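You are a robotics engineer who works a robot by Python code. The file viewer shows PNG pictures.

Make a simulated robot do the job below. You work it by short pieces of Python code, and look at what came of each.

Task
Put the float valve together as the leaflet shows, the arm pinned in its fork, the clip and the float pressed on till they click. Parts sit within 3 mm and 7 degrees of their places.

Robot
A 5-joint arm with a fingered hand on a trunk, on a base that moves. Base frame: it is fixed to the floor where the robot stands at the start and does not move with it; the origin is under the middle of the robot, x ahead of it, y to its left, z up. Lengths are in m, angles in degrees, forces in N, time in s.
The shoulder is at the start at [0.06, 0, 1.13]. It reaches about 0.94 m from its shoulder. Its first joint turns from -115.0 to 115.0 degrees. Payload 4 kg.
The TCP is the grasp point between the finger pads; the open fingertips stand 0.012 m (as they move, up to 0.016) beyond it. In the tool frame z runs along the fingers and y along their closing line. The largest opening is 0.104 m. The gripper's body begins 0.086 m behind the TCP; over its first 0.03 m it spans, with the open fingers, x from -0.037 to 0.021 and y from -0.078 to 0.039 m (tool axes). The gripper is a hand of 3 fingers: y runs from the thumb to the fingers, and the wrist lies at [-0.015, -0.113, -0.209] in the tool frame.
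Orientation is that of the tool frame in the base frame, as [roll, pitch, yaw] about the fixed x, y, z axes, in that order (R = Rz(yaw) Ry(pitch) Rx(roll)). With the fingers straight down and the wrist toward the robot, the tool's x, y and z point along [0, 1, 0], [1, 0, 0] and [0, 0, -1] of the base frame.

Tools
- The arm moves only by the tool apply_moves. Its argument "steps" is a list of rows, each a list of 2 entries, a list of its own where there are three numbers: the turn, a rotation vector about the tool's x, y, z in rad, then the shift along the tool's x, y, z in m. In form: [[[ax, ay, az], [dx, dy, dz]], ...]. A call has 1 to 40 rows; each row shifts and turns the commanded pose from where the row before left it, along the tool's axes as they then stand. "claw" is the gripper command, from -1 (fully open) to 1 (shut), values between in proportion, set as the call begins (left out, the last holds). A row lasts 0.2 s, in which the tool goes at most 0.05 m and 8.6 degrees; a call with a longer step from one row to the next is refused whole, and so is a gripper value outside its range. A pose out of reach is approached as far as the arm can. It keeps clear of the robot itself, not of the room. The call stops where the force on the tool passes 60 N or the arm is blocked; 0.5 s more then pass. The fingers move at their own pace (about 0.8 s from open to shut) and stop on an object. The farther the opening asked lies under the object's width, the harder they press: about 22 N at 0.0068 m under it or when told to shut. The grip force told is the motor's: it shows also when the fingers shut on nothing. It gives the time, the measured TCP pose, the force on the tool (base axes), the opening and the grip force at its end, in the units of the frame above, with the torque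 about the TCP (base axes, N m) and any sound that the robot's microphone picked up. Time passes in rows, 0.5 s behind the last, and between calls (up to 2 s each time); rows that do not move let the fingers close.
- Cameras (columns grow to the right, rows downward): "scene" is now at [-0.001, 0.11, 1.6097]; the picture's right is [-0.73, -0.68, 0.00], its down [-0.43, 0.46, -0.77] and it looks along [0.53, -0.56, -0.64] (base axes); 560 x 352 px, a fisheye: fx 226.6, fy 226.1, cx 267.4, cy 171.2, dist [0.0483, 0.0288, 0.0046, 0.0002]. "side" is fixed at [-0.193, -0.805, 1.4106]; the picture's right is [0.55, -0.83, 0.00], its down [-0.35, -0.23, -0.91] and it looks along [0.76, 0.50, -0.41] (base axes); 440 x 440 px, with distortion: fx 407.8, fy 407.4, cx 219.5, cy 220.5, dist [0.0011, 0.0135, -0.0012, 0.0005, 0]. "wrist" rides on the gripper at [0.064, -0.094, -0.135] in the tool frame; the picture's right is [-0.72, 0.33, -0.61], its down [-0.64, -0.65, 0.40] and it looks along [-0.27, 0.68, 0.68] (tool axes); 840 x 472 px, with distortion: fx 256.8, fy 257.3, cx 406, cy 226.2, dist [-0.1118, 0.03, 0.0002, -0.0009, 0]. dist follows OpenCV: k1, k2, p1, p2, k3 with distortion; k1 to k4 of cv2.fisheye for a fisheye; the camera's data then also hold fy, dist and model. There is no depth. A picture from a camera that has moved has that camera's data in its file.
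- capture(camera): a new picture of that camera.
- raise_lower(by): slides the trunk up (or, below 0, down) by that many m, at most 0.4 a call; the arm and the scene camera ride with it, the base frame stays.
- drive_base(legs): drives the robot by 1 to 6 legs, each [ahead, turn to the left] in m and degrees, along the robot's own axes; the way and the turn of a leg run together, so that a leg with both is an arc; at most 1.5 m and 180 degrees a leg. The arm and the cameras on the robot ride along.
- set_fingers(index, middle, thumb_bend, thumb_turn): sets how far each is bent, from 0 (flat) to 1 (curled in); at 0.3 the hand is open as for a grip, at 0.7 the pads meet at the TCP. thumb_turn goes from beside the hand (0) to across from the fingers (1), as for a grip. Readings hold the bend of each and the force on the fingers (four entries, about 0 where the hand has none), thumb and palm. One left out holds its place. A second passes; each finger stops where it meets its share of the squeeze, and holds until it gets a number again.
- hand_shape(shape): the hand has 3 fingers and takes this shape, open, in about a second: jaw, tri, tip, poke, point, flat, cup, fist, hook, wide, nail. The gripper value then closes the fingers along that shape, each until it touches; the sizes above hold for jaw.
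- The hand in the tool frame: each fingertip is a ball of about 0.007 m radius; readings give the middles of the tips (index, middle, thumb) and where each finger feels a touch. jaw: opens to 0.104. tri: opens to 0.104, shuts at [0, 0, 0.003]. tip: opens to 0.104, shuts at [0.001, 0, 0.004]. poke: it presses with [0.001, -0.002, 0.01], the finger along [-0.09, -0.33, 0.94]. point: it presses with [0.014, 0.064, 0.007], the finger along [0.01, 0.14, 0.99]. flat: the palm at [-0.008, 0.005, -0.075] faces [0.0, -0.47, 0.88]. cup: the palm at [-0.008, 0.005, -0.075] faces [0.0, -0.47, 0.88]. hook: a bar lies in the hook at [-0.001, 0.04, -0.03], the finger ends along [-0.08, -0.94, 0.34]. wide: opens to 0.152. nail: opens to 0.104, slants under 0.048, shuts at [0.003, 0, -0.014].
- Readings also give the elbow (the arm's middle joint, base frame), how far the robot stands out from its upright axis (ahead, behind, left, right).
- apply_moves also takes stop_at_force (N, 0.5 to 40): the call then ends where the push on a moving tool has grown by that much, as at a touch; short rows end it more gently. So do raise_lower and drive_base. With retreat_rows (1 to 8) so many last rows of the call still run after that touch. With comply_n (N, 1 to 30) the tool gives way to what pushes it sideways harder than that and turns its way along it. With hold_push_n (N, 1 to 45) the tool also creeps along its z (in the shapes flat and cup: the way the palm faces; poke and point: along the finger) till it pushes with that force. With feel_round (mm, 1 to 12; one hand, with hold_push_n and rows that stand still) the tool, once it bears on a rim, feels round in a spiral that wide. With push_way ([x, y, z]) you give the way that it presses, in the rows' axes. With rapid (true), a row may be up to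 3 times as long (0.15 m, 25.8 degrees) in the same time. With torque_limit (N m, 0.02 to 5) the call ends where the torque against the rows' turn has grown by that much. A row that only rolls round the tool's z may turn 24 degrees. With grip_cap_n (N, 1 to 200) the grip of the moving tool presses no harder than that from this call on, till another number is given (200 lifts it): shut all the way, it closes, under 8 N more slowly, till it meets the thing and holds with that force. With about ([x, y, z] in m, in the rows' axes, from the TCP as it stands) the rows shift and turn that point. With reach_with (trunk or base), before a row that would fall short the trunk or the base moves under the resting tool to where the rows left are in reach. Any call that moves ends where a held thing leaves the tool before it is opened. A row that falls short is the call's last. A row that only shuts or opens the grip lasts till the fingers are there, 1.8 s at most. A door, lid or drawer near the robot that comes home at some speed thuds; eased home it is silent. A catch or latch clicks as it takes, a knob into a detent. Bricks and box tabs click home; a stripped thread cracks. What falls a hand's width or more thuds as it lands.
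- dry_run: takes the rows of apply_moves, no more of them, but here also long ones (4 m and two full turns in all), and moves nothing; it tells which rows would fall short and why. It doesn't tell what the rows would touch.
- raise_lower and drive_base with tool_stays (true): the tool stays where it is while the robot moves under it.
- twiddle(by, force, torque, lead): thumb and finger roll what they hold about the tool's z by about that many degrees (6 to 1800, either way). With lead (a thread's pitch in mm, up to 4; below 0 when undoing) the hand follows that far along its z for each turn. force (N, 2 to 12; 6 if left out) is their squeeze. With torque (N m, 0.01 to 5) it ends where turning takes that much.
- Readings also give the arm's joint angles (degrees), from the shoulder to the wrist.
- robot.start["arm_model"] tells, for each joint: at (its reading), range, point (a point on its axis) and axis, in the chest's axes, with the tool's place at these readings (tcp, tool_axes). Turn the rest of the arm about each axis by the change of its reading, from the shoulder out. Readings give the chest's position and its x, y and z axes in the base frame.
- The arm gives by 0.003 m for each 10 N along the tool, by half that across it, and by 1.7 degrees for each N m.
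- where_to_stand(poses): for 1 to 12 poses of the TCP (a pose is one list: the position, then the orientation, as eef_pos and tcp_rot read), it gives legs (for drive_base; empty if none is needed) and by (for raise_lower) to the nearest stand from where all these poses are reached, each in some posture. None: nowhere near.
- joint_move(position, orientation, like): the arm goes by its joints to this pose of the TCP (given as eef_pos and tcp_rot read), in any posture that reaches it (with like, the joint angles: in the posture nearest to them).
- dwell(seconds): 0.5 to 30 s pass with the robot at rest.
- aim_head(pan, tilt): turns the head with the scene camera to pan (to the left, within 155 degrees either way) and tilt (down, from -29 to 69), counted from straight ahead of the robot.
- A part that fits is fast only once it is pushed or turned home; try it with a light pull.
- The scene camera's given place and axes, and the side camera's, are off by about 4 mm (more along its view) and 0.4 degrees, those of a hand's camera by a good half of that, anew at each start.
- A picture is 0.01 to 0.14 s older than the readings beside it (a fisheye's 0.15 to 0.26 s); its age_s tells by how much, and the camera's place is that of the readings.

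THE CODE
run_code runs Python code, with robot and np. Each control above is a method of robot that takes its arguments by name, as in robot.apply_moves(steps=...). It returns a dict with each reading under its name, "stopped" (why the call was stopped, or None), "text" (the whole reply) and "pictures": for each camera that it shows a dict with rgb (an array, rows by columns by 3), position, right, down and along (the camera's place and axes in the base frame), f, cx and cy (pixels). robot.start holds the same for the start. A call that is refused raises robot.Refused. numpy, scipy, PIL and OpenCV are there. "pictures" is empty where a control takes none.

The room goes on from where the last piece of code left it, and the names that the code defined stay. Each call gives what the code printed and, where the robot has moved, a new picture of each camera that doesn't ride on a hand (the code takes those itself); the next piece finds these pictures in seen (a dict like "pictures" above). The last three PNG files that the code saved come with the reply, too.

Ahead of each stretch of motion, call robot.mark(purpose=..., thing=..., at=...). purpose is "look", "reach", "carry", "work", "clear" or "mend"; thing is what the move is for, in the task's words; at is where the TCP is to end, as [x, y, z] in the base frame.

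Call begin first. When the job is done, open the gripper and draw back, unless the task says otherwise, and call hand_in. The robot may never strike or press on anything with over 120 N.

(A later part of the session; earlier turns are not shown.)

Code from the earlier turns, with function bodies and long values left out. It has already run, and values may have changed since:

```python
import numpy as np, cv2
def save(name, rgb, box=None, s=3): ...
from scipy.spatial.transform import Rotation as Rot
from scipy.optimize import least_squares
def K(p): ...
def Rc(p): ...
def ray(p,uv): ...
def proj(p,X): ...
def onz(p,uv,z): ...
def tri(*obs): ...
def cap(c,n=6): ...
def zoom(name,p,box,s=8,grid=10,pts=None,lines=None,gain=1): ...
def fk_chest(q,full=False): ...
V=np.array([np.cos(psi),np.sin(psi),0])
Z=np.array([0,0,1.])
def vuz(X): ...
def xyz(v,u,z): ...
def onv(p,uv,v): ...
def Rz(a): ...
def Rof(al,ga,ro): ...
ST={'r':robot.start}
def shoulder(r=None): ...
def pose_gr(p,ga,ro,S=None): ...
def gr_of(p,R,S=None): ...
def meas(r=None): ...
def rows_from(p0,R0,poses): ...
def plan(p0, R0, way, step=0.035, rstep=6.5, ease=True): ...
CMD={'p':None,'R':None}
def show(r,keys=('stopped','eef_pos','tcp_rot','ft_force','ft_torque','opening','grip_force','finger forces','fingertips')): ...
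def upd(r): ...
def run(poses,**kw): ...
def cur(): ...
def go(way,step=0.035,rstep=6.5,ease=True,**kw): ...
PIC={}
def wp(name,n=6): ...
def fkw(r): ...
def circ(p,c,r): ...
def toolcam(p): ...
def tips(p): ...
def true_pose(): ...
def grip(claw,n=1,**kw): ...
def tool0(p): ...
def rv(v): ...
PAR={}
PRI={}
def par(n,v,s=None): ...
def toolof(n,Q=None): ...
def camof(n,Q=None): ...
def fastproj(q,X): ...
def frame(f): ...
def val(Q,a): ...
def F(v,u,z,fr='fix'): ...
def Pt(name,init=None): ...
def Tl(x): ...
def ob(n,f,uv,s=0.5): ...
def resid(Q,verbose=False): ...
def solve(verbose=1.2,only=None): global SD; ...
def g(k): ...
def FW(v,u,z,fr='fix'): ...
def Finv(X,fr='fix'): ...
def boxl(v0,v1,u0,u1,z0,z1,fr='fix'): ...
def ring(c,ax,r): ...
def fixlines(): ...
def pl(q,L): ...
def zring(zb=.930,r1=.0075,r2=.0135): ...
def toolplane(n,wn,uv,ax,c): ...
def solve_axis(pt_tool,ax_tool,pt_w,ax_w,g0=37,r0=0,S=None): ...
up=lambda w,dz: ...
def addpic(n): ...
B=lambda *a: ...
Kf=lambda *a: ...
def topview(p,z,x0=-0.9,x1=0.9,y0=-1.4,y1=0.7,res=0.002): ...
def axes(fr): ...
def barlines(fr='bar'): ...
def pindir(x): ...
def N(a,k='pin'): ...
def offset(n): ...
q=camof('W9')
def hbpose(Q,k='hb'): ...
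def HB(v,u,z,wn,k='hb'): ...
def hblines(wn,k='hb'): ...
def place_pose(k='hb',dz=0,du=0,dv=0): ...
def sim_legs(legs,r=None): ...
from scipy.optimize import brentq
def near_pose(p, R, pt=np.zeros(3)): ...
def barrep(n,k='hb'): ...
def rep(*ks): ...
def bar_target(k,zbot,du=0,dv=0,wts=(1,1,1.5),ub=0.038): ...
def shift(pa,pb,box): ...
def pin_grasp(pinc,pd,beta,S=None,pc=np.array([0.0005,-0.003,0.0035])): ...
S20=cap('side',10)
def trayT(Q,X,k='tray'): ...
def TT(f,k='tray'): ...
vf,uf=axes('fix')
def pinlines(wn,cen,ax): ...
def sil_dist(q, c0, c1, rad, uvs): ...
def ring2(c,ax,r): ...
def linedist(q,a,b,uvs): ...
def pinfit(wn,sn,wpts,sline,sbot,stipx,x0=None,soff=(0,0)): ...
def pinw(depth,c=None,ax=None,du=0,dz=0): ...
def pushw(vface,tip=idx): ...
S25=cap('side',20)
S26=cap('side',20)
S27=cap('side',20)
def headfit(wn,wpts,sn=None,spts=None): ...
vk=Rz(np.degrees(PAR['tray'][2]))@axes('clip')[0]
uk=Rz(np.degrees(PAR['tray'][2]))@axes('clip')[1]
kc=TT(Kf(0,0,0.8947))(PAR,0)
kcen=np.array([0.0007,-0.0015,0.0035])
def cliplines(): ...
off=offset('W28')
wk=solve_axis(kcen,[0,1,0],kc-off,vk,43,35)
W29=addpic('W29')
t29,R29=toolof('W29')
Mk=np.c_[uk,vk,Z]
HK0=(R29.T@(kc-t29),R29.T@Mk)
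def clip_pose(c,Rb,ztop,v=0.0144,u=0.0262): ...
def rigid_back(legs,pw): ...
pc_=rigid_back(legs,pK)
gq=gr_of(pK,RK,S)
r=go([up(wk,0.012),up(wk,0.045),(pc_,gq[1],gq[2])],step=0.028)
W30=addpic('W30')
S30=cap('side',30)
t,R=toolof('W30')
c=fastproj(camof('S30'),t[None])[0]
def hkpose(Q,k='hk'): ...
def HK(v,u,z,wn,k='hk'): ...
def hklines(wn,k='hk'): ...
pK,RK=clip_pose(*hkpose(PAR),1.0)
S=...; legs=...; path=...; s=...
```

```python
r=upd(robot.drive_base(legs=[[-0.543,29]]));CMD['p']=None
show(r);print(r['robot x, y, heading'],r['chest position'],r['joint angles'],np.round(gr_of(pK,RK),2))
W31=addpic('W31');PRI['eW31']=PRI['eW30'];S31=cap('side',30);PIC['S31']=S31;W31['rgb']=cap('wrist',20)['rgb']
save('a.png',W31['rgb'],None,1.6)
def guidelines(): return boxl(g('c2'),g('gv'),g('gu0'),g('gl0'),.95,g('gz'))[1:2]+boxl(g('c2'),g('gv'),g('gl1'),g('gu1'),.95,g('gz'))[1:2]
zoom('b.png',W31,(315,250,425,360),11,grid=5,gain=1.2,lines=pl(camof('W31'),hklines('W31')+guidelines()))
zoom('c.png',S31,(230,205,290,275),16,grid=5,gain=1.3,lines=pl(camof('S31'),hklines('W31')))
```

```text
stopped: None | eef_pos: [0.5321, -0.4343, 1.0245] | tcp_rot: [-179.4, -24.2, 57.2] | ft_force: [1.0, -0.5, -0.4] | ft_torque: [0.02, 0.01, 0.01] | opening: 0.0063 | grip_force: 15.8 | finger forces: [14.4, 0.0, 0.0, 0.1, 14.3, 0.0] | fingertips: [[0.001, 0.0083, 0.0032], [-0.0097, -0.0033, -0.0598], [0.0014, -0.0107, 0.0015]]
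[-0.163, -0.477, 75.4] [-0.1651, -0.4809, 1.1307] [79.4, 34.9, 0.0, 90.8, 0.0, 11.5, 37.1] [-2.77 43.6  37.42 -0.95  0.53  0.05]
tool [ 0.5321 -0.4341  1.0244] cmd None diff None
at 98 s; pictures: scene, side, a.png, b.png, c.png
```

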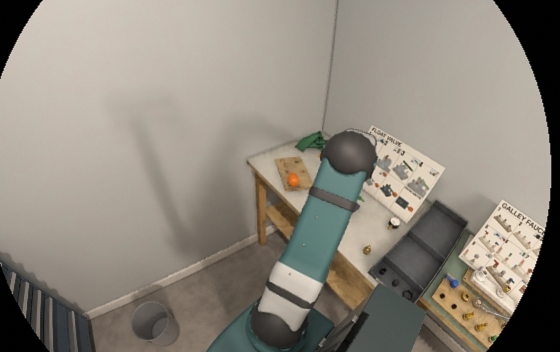

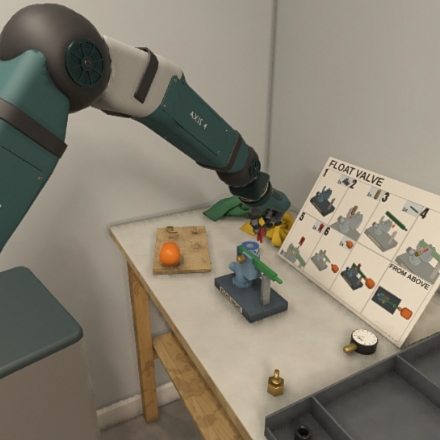

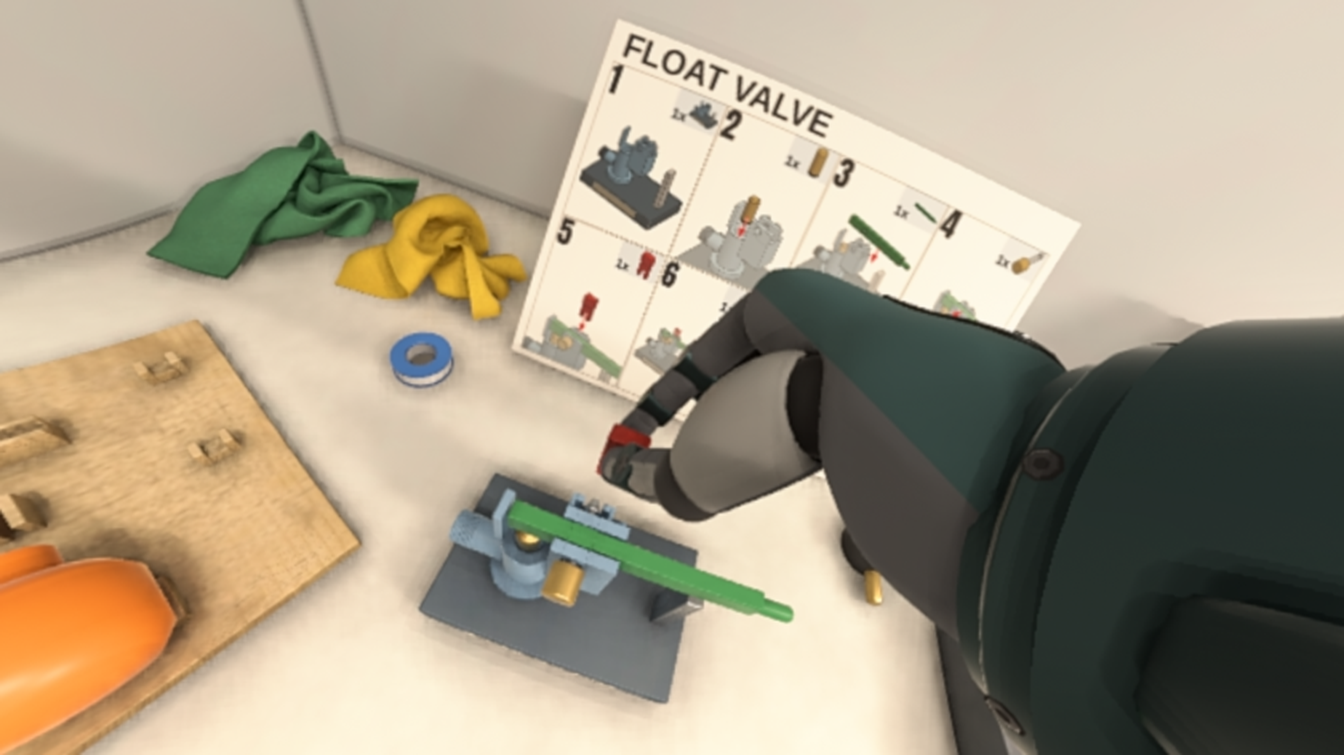

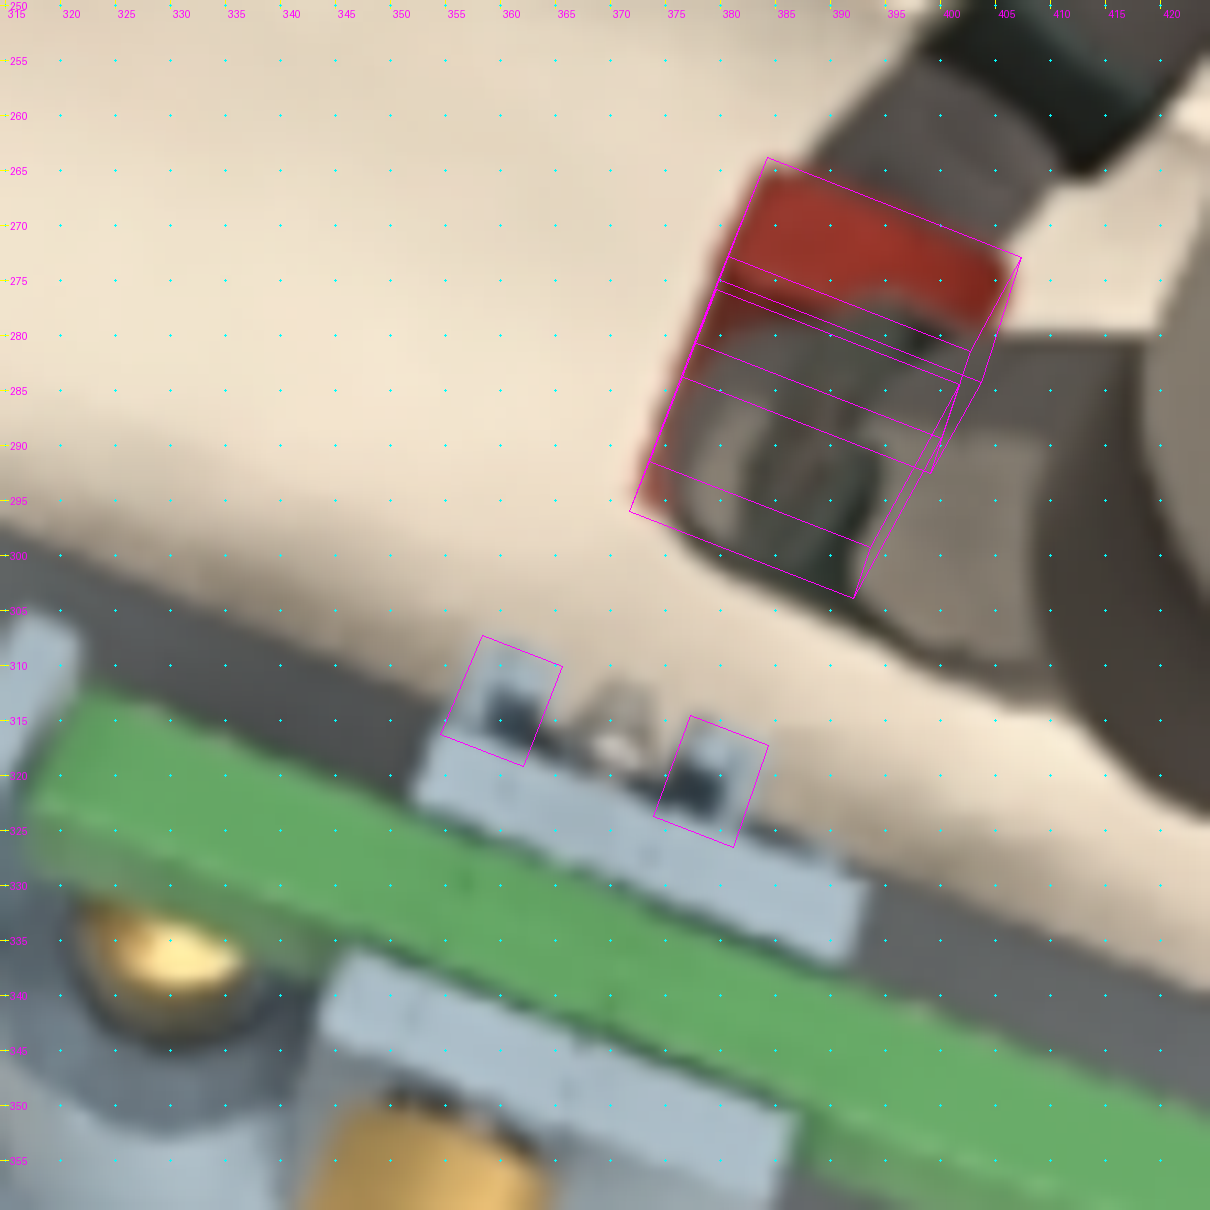

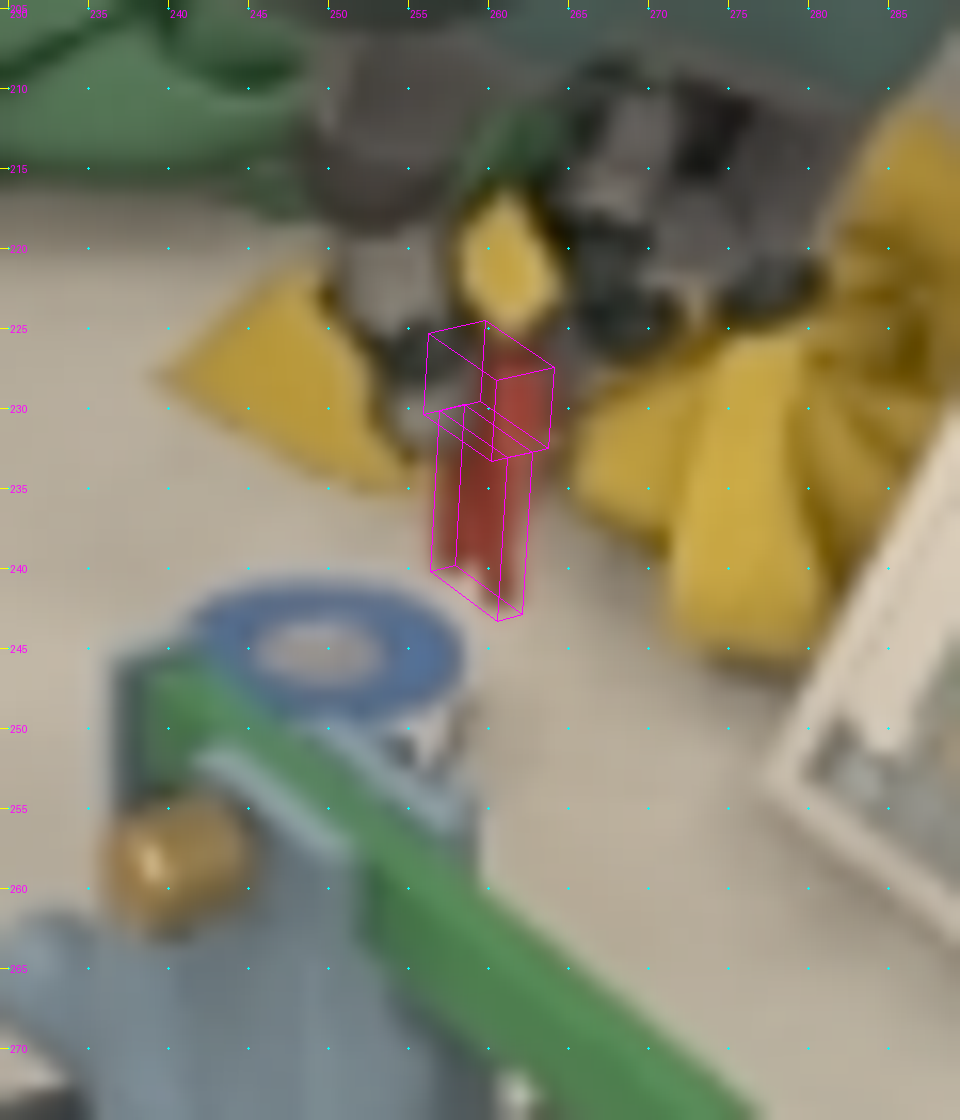

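```python
zoom('a.png',W31,(333,300,400,385),14,grid=5,gain=1.1)
zoom('b.png',W31,(440,350,510,400),16,grid=5,gain=1.1)
for a,uv,s in [(('gv','gu0','gz'),(358.3,307),.5),(('gv','gl0','gz'),(365.5,310),.5),(('gv','gl1','gz'),(377.5,314.5),.5),(('gv','gu1','gz'),(384.5,317.3),.5),(('c1','cu0','zc'),(351.8,322),.5),(('c2','cu1','zc'),(393.7,329.7),.5),(('c1','cu1','zc'),(391.3,337.5),.5),(('-c1','cu0','zc'),(346.3,335.3),.5),(('-c2','cu0','zc'),(343,343),.6),(('-c1','cu1','zc'),(387.3,351),.5),(('sw','s1','zs'),(322.7,306.7),.6)]: ob('W31',F(*a),uv,s)
solve(verbose=2,only=['eW31']);rep('eW31')
zoom('c.png',W31,(333,300,400,385),14,grid=0,gain=1.1,lines=pl(camof('W31'),guidelines()+[ring(FW(-0.012+d,g('hu'),g('hz')-.0003),vf,rr) for d,rr in((-.016,.0078),(0,.0078),(.0296,.0036),(.036,.002))]+fixlines()[6:18]))
```

```text
W11 Ttc3 [-1.1 -1.7]
cost 156.52176719242834 1005
eW31 [ 0.1  0.2 -0.3 -0.1  0.1  0.4]±[0.3 0.2 0.8 2.1 2.1 2. ]
at 98 s; pictures: a.png, b.png, c.png
```

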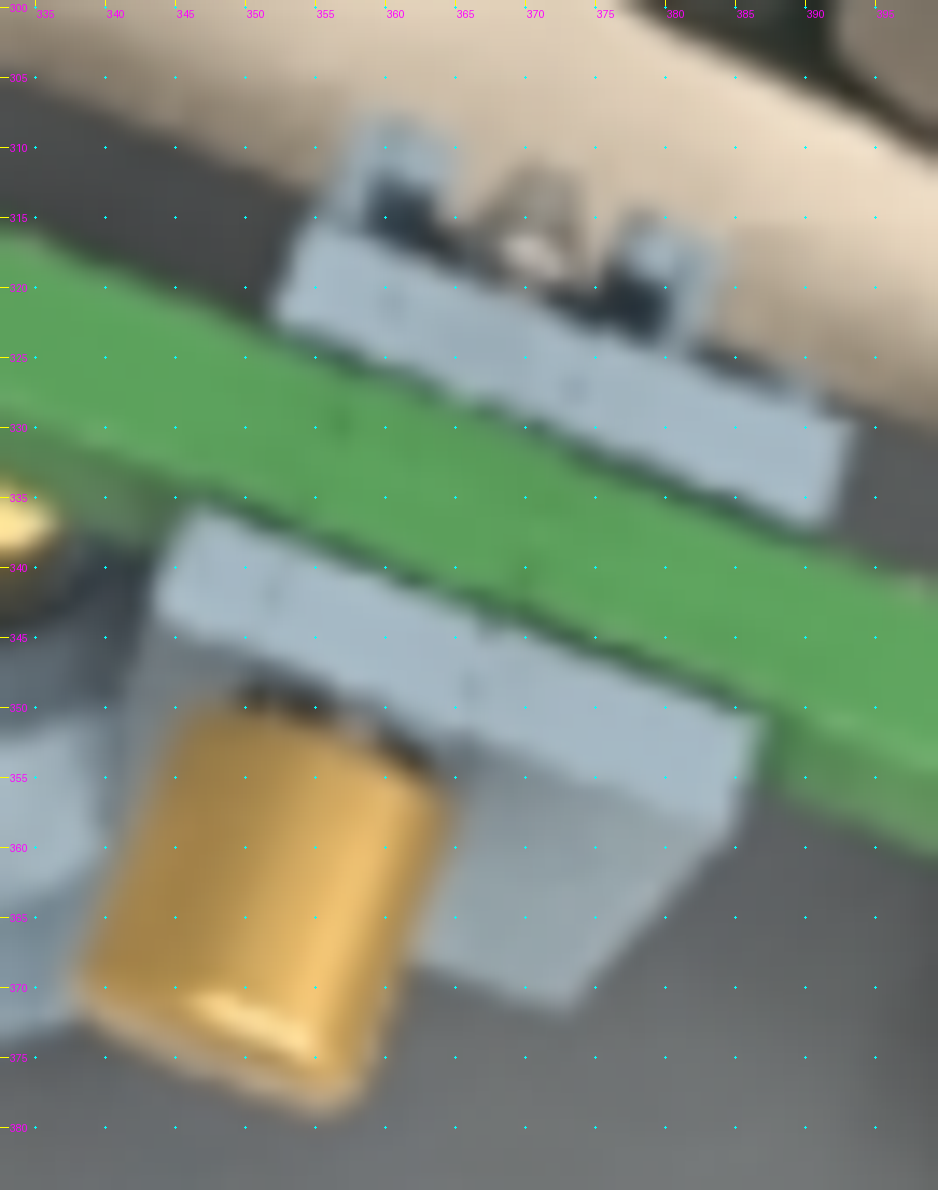

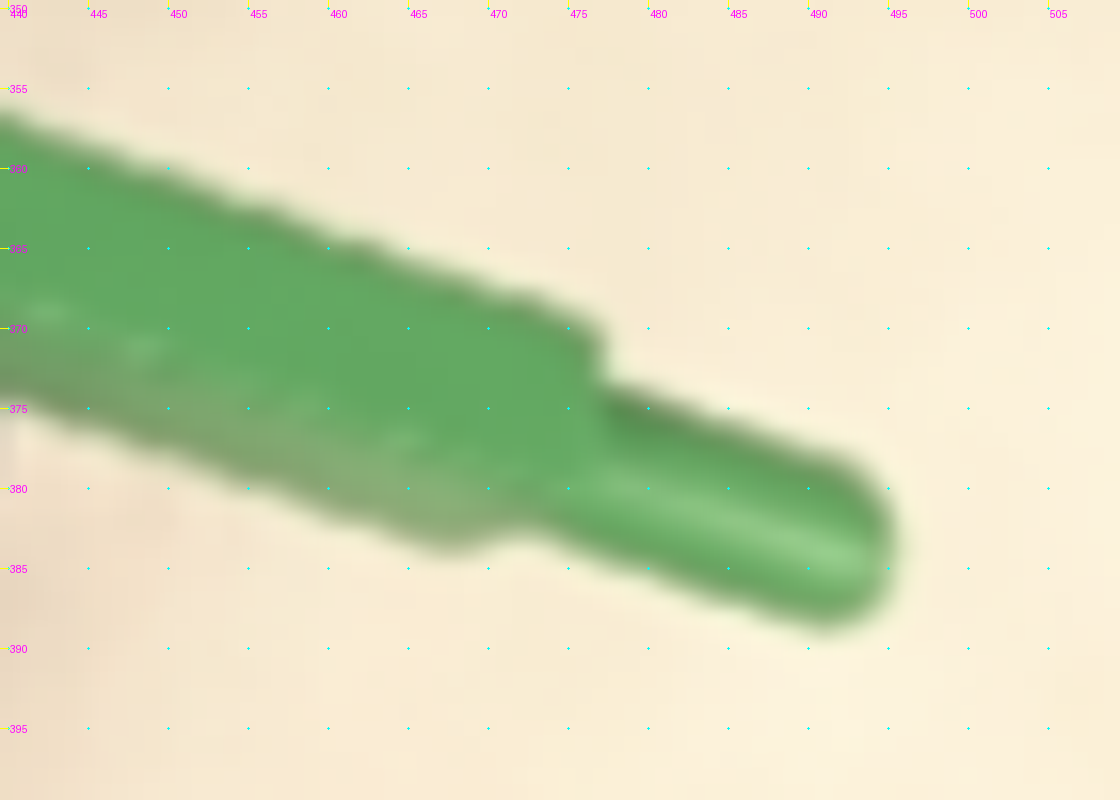

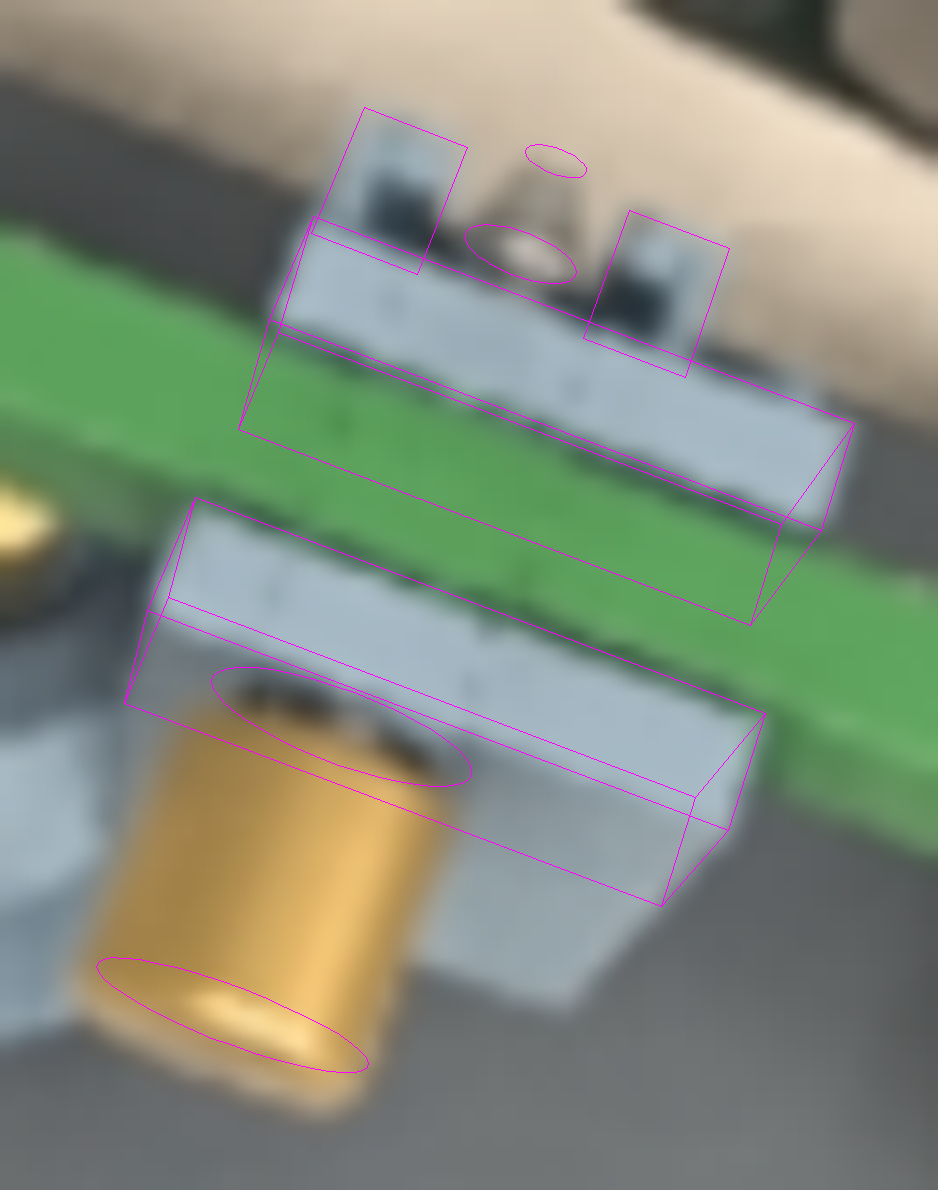

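```python
S28=seen['side']
print('S27->S31',shift(S27,S31,(234,253,247,265)),'S26->S27',shift(S26,S27,(241,256,247,264)),'S25->S27',shift(S25,S27,(236,255,245,264)),'S27->S30',shift(S27,S30,(234,253,247,265)))
a,b,ax=headfit('W31',[(345.5,349),(352,350),(359,352.7),(364,355.7),(363,364),(359,376.5),(355,379.3),(346,376),(338.3,371.5),(341,360)],'S31',[(235.3,258),(237,255.6),(241.5,254.2),(245.3,258),(243,261.8),(239,263.2)])
q=camof('W31')
print('tip',Finv(onz(q,(371.7,311.3),0.961))*1000)
for uv in[(358.7,312),(363.3,313.7),(357.8,316),(376,318.7),(380.5,320.3),(379.5,323.7)]: print(uv,Finv(onz(q,uv,g('gz')))*1000)
q=camof('W15')
for uv in[(328,224.5),(334,227),(326.5,227.5),(349,234),(353,236.5),(351.5,239.5)]: print(uv,Finv(onz(q,uv,g('gz')))*1000)
```

```text
Traceback (most recent call last):
  File "code70", line 3, in <module>
    print('S27->S31',shift(S27,S31,(234,253,247,265)),'S26->S27',shift(S26,S27,(241,256,247,264)),'S25->S27',shift(S25,S27,(236,255,245,264)),'S27->S30',shift(S27,S30,(234,253,247,265)))
                                                                                                             ~~~~~^^^^^^^^^^^^^^^^^^^^^^^^^^^
  File "code48", line 9, in shift
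    cc,M=cv2.findTransformECC(a[y0:y1,x0:x1],b,M,cv2.MOTION_TRANSLATION,(3,100,1e-5),None,1);return M[:,2]-[x0,y0],round(cc,3)
         ~~~~~~~~~~~~~~~~~~~~^^^^^^^^^^^^^^^^^^^^^^^^^^^^^^^^^^^^^^^^^^^^^^^^^^^^^^^^^^^^^^^
cv2.error: OpenCV(4.12.0) /io/opencv/modules/video/src/ecc.cpp:589: error: (-7:Iterations do not converge) The algorithm stopped before its convergence. The correlation is going to be minimized. Images may be uncorrelated or non-overlapped in function 'findTransformECC'
at 98 s; pictures: none, as the robot has not moved
```

```python
print('S27->S31',shift(S27,S31,(234,253,247,265)),'S27->S30',shift(S27,S30,(234,253,247,265)))
a,b,ax=headfit('W31',[(345.5,349),(352,350),(359,352.7),(364,355.7),(363,364),(359,376.5),(355,379.3),(346,376),(338.3,371.5),(341,360)],'S31',[(235.3,258),(237,255.6),(241.5,254.2),(245.3,258),(243,261.8),(239,263.2)])
q=camof('W31')
print('tip',Finv(onz(q,(371.7,311.3),0.961))*1000)
for uv in[(358.7,312),(363.3,313.7),(357.8,316),(376,318.7),(380.5,320.3),(379.5,323.7)]: print(uv,Finv(onz(q,uv,g('gz')))*1000)
q=camof('W15')
for uv in[(328,224.5),(334,227),(326.5,227.5),(349,234),(353,236.5),(351.5,239.5)]: print(uv,Finv(onz(q,uv,g('gz')))*1000)
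```

```text
S27->S31 (array([0.1345, 0.041 ]), 0.981) S27->S30 (array([0.077 , 0.0996]), 0.987)
[-13.8555  26.0052 958.6145   8.6679  32.0565] [ 0.14    0.1548  0.3628 15.9897 15.1832] [ 2.2  0.4  0.1 -0.1  0.3  1.6  1.7  0.5 -0.8  1.3  0.2 -0.3 -0.2  0.1  0.9  1.4 -0.5 -0.8  0.3  0.1]
tip [ 22.8833  25.9957 961.    ]
(358.7, 312) [ 16.5799  15.9535 964.8367]
(363.3, 313.7) [ 16.6514  20.0616 964.8367]
(357.8, 316) [ 13.0992  16.5315 964.8367]
(376, 318.7) [ 16.5669  31.5115 964.8367]
(380.5, 320.3) [ 16.664   35.5266 964.8367]
(379.5, 323.7) [ 13.6199  35.6717 964.8367]
(328, 224.5) [ 16.8855  16.3009 964.8367]
(334, 227) [ 17.2083  20.7938 964.8367]
(326.5, 227.5) [ 14.0332  16.6477 964.8367]
(349, 234) [ 17.4194  32.345  964.8367]
(353, 236.5) [ 16.9793  35.6548 964.8367]
(351.5, 239.5) [ 14.1166  35.8008 964.8367]
at 98 s; pictures: none, as the robot has not moved
```

```python
CMD['p'],CMD['R']=toolof('W31');gq=gr_of(*cur());CMD['R']=pose_gr(CMD['p'],gq[1],gq[2])
def clip_target(v,zbot,u=0.026,k='hk',wts=(1.3,1.3,1),off=np.zeros(3),quiet=False):
    c,Rb=hkpose(PAR,k);pt=c+Rb@np.array([0,0,g('kzb')-.8947]);X=FW(v,u,zbot)-off
    o,M=frame(PAR['fix']);Mr=np.c_[M[:,1],M[:,0],M[:,2]];p,R=cur();gq=gr_of(p,R)
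    def f(x):
        Rx=pose_gr(x[:3],x[3],x[4]);return np.r_[(x[:3]+Rx@pt-X)*100,Rot.from_matrix(Mr.T@Rx@Rb).as_rotvec()*np.array(wts)]
    s=least_squares(f,np.r_[p,gq[1],gq[2]],x_scale=[.01,.01,.01,1,1])
    if not quiet: print('roll,pitch,yaw err',np.degrees(s.fun[3:]/np.array(wts)))
    return s.x[:3],s.x[3],s.x[4]
wa=clip_target(-0.0365,0.950)
robot.mark(purpose='mend',thing='pin',at=np.round(clip_target(-0.0295,0.950,quiet=True)[0],3).tolist())
r=go([clip_target(-0.02,0.984,quiet=True),clip_target(-0.038,0.972,quiet=True),wa],step=0.016)
W32=addpic('W32');PRI['eW32']=PRI['eW30'];S32=cap('side',20);PIC['S32']=S32
zoom('b.png',W32,(335,225,445,335),11,grid=5,gain=1.2,lines=pl(camof('W32'),hklines('W32')+guidelines()))
zoom('c.png',S32,(215,225,275,280),16,grid=5,gain=1.3,lines=pl(camof('S32'),hklines('W32')))
print(Finv(HK(0,0,'kzb','W32')(PAR,0))*1000)
```

```text
roll,pitch,yaw err [-0.52    1.0431  1.7166]
err mm [-0.7359 -1.2923  0.5898] deg [-0.1458 -0.0876  0.0383]
stopped: None | eef_pos: [0.4794, -0.4037, 0.9842] | tcp_rot: [180.0, -25.1, 59.3] | ft_force: [0.7, -0.8, 0.2] | ft_torque: [0.01, 0.0, 0.0] | opening: 0.0063 | grip_force: 15.6 | finger forces: [14.3, 0.1, 0.0, 0.1, 14.3, 0.0] | fingertips: [[0.001, 0.0083, 0.0032], [-0.0097, -0.0033, -0.0598], [0.0014, -0.0107, 0.0015]]
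tool [ 0.4796 -0.4021  0.9846] cmd [ 0.4801 -0.4024  0.9836] diff [-0.5217  0.3503  0.9726]
[-37.0365  26.0145 950.9611]
at 100 s; pictures: scene, side, b.png, c.png
```

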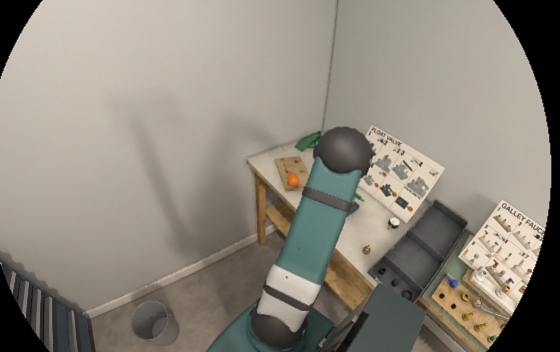

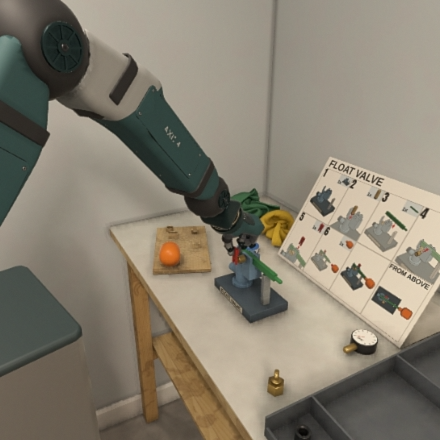

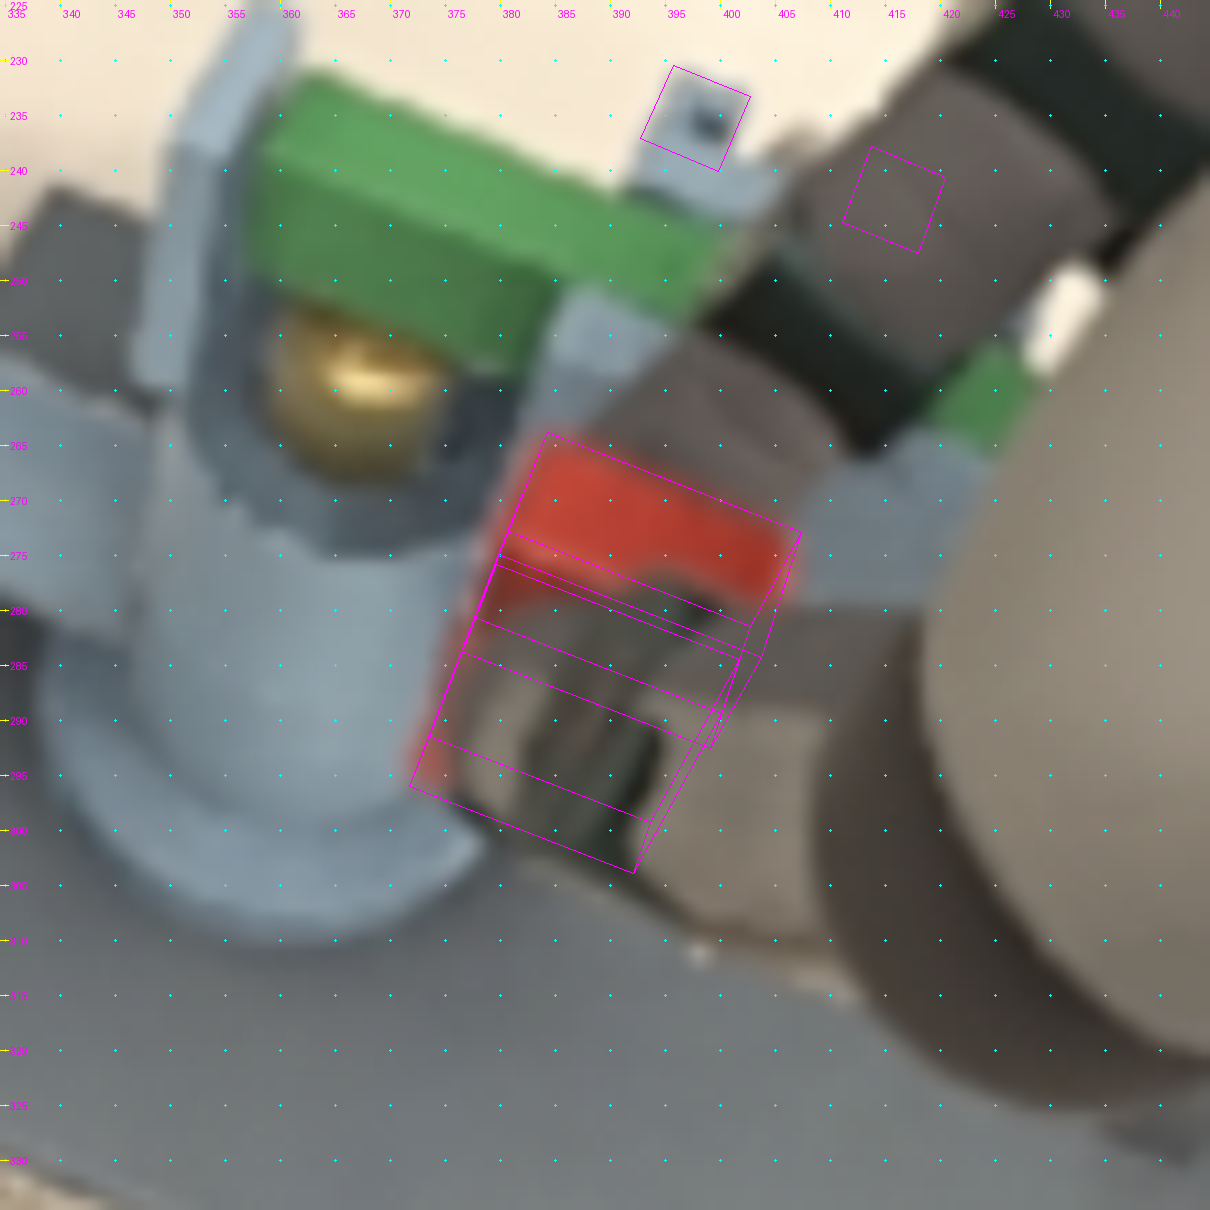

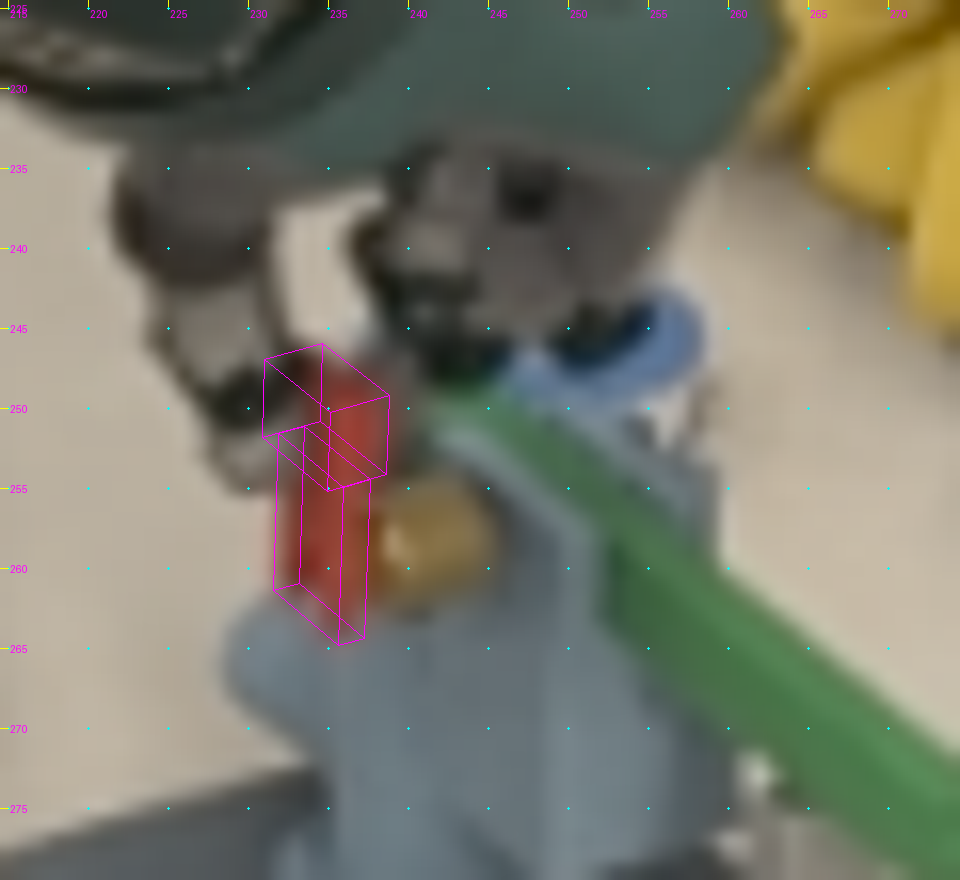

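```python
wb=clip_target(-0.0285,0.950)
r=go([wb],step=0.0014,ease=False,stop_at_force=3)
W33=addpic('W33');PRI['eW33']=PRI['eW30'];S33=cap('side',20);PIC['S33']=S33
zoom('b.png',W33,(335,225,445,335),11,grid=5,gain=1.2,lines=pl(camof('W33'),hklines('W33')+guidelines()))
zoom('c.png',S33,(215,225,275,280),16,grid=5,gain=1.3,lines=pl(camof('S33'),hklines('W33')))
print(Finv(HK(0,0,'kzb','W33')(PAR,0))*1000)
try: print(shift(S32,S33,(241,255,248,264)),shift(S20,S33,(245,295,290,325)))
except Exception as e: print('no fit')
```

```text
roll,pitch,yaw err [-0.4352  0.888   1.4575]
err mm [-1.0788  0.568   0.079 ] deg [-0.0552 -0.0339  0.0977]
stopped: None | eef_pos: [0.4861, -0.4055, 0.9837] | tcp_rot: [-180.0, -25.0, 59.1] | ft_force: [-1.0, 0.6, 0.5] | ft_torque: [0.02, -0.02, -0.02] | opening: 0.0063 | grip_force: 15.5 | finger forces: [13.8, 0.1, 0.0, 0.0, 14.7, 0.0] | fingertips: [[0.001, 0.0083, 0.0032], [-0.0097, -0.0033, -0.0598], [-0.0001, -0.0116, 0.0019]]
tool [ 0.4867 -0.4056  0.9839] cmd [ 0.4872 -0.4061  0.9836] diff [-0.4763  0.4206  0.2819]
[-29.0985  25.9305 950.2747]
(array([0.3202, 0.1108]), 0.877) (array([-0.0378,  0.0745]), 0.997)
at 102 s; pictures: scene, side, b.png, c.png
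```

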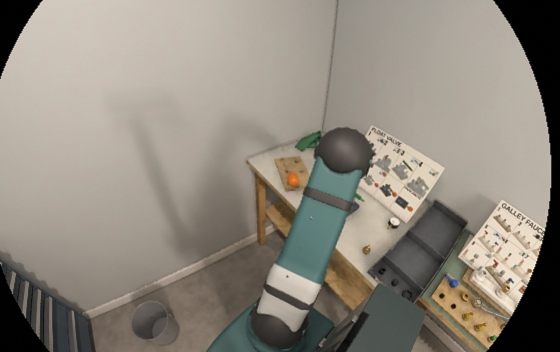

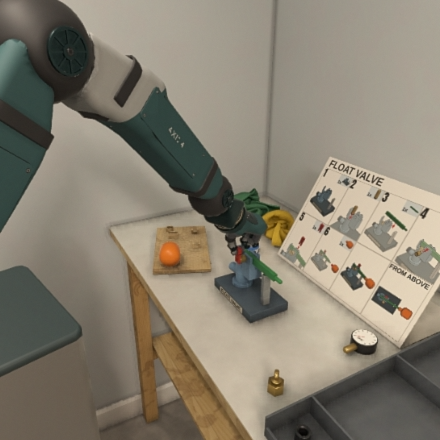

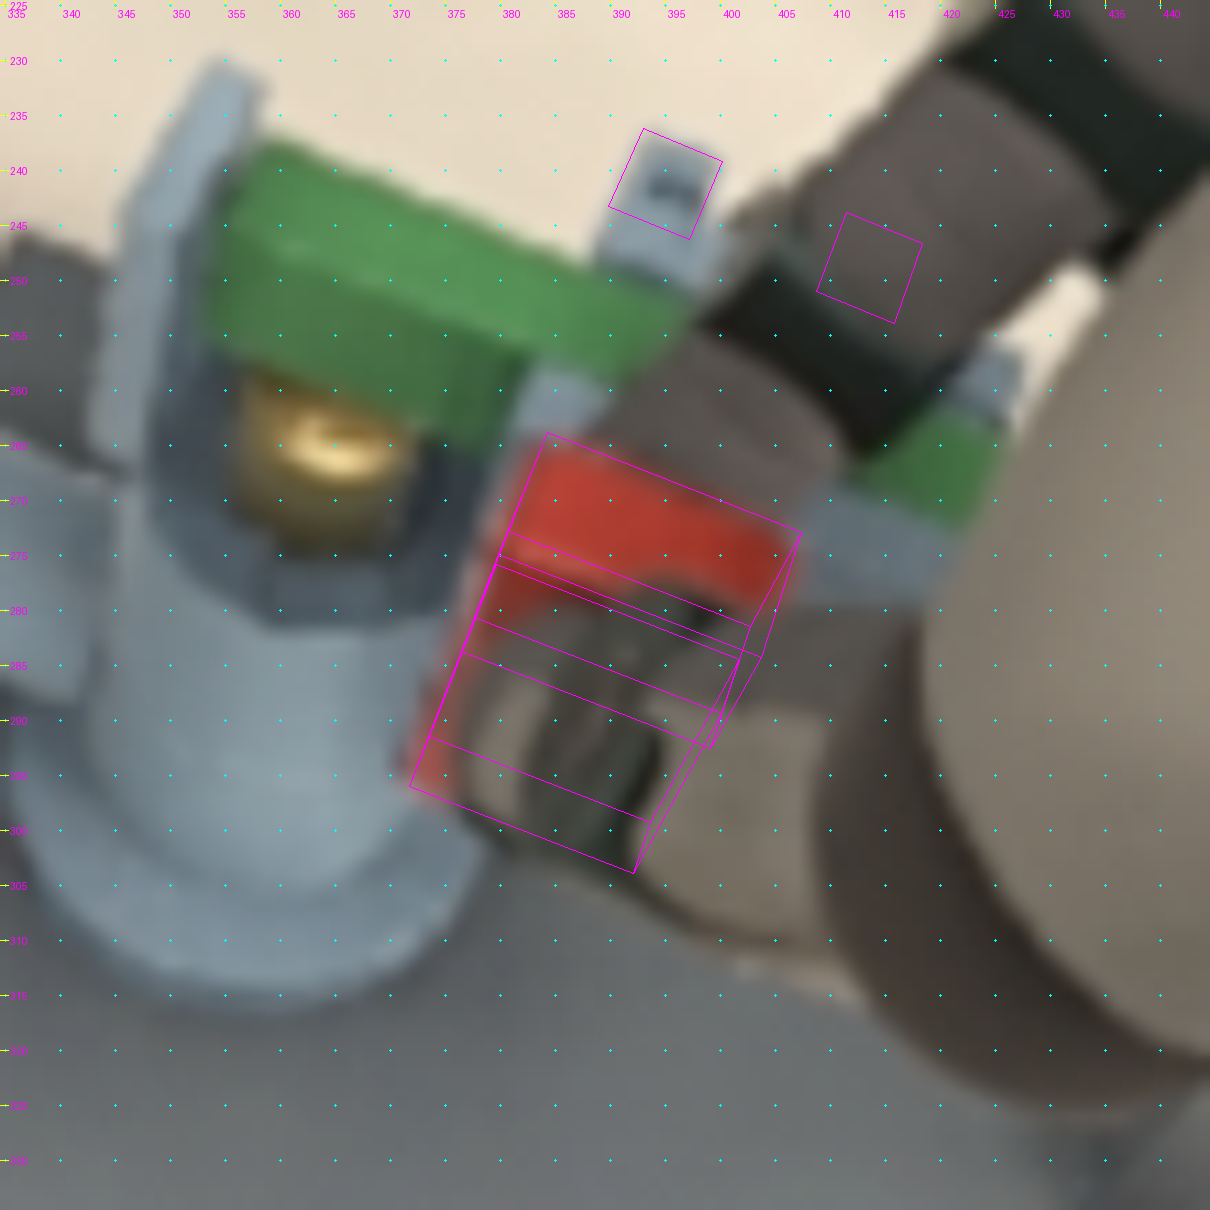

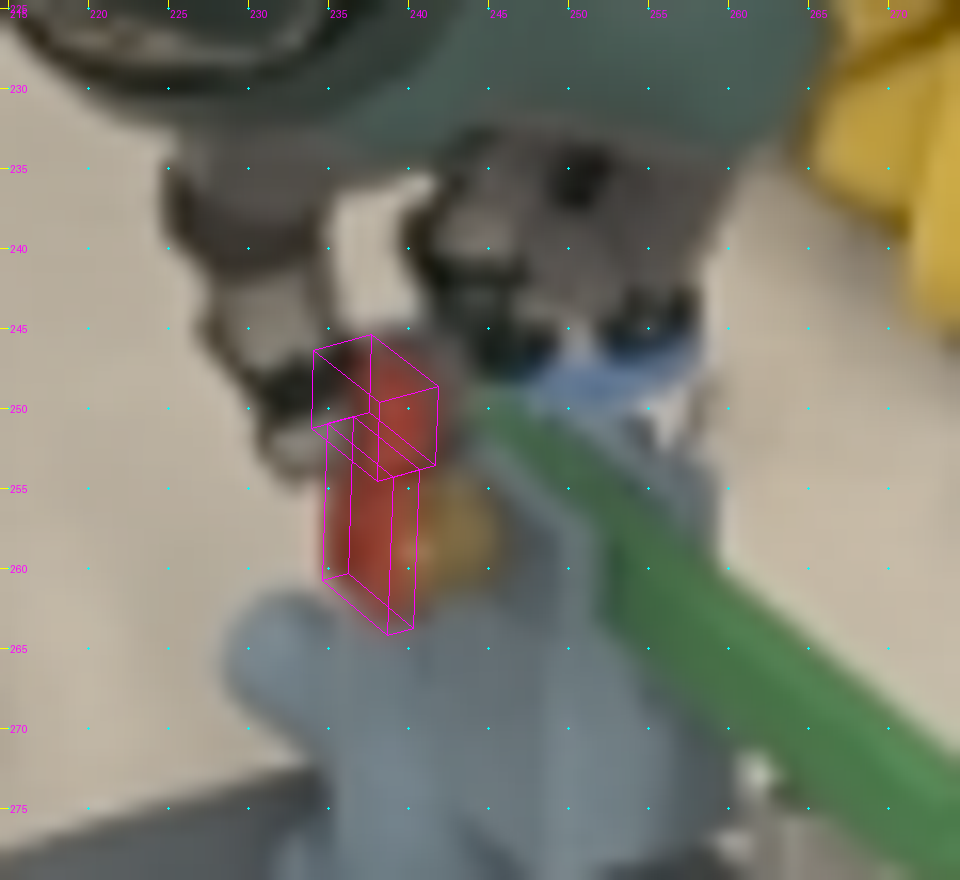

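```python
off=tool0(W33)[0]-CMD['p'];off=np.array([-0.0005,0.0004,0.0005])
robot.mark(purpose='carry',thing='clip',at=np.round(clip_target(0.0145,0.952,quiet=True)[0],3).tolist())
T=lambda v,z,**k:clip_target(v,z,off=off,quiet=True,**k)
r=go([T(-0.0335,0.953),T(-0.033,0.972),T(-0.012,0.979),T(0.012,0.977),clip_target(0.0147,0.9700,off=off)],step=0.013)
W34=addpic('W34');PRI['eW34']=PRI['eW30'];S34=cap('side',30);PIC['S34']=S34;W34['rgb']=cap('wrist',20)['rgb']
zoom('a.png',W34,(335,255,415,365),12,grid=5,gain=1.2)
zoom('b.png',W34,(335,255,415,365),12,grid=0,gain=1.2,lines=pl(camof('W34'),hklines('W34')+guidelines()+[ring(FW(-0.012+d,g('hu'),g('hz')-.0008),vf,rr) for d,rr in((-.016,.0078),(0,.0078))]))
zoom('c.png',S34,(232,225,272,268),24,grid=2,gain=1.3)
print(Finv(HK(0,0,'kzb','W34')(PAR,0))*1000)
print(shift(S31,S34,(234,254,247,265)))
```

```text
roll,pitch,yaw err [-0.1466  0.3189  0.5195]
err mm [-0.156   0.2164  0.8429] deg [-0.1194 -0.0434  0.169 ]
stopped: None | eef_pos: [0.5256, -0.4262, 1.004] | tcp_rot: [179.6, -24.4, 58.4] | ft_force: [0.0, -0.4, 0.2] | ft_torque: [-0.01, -0.03, 0.01] | opening: 0.0062 | grip_force: 15.7 | finger forces: [14.4, 0.1, 0.0, 0.1, 14.3, 0.1] | fingertips: [[0.001, 0.0083, 0.0032], [-0.0097, -0.0033, -0.0598], [-0.0001, -0.0116, 0.0019]]
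tool [ 0.5256 -0.4259  1.0042] cmd [ 0.5258 -0.4264  1.0032] diff [-0.1242  0.5347  1.035 ]
[ 15.0628  25.7385 970.5278]
(array([ 0.1531, -0.0675]), 0.975)
at 104 s; pictures: scene, side, a.png, b.png, c.png
```

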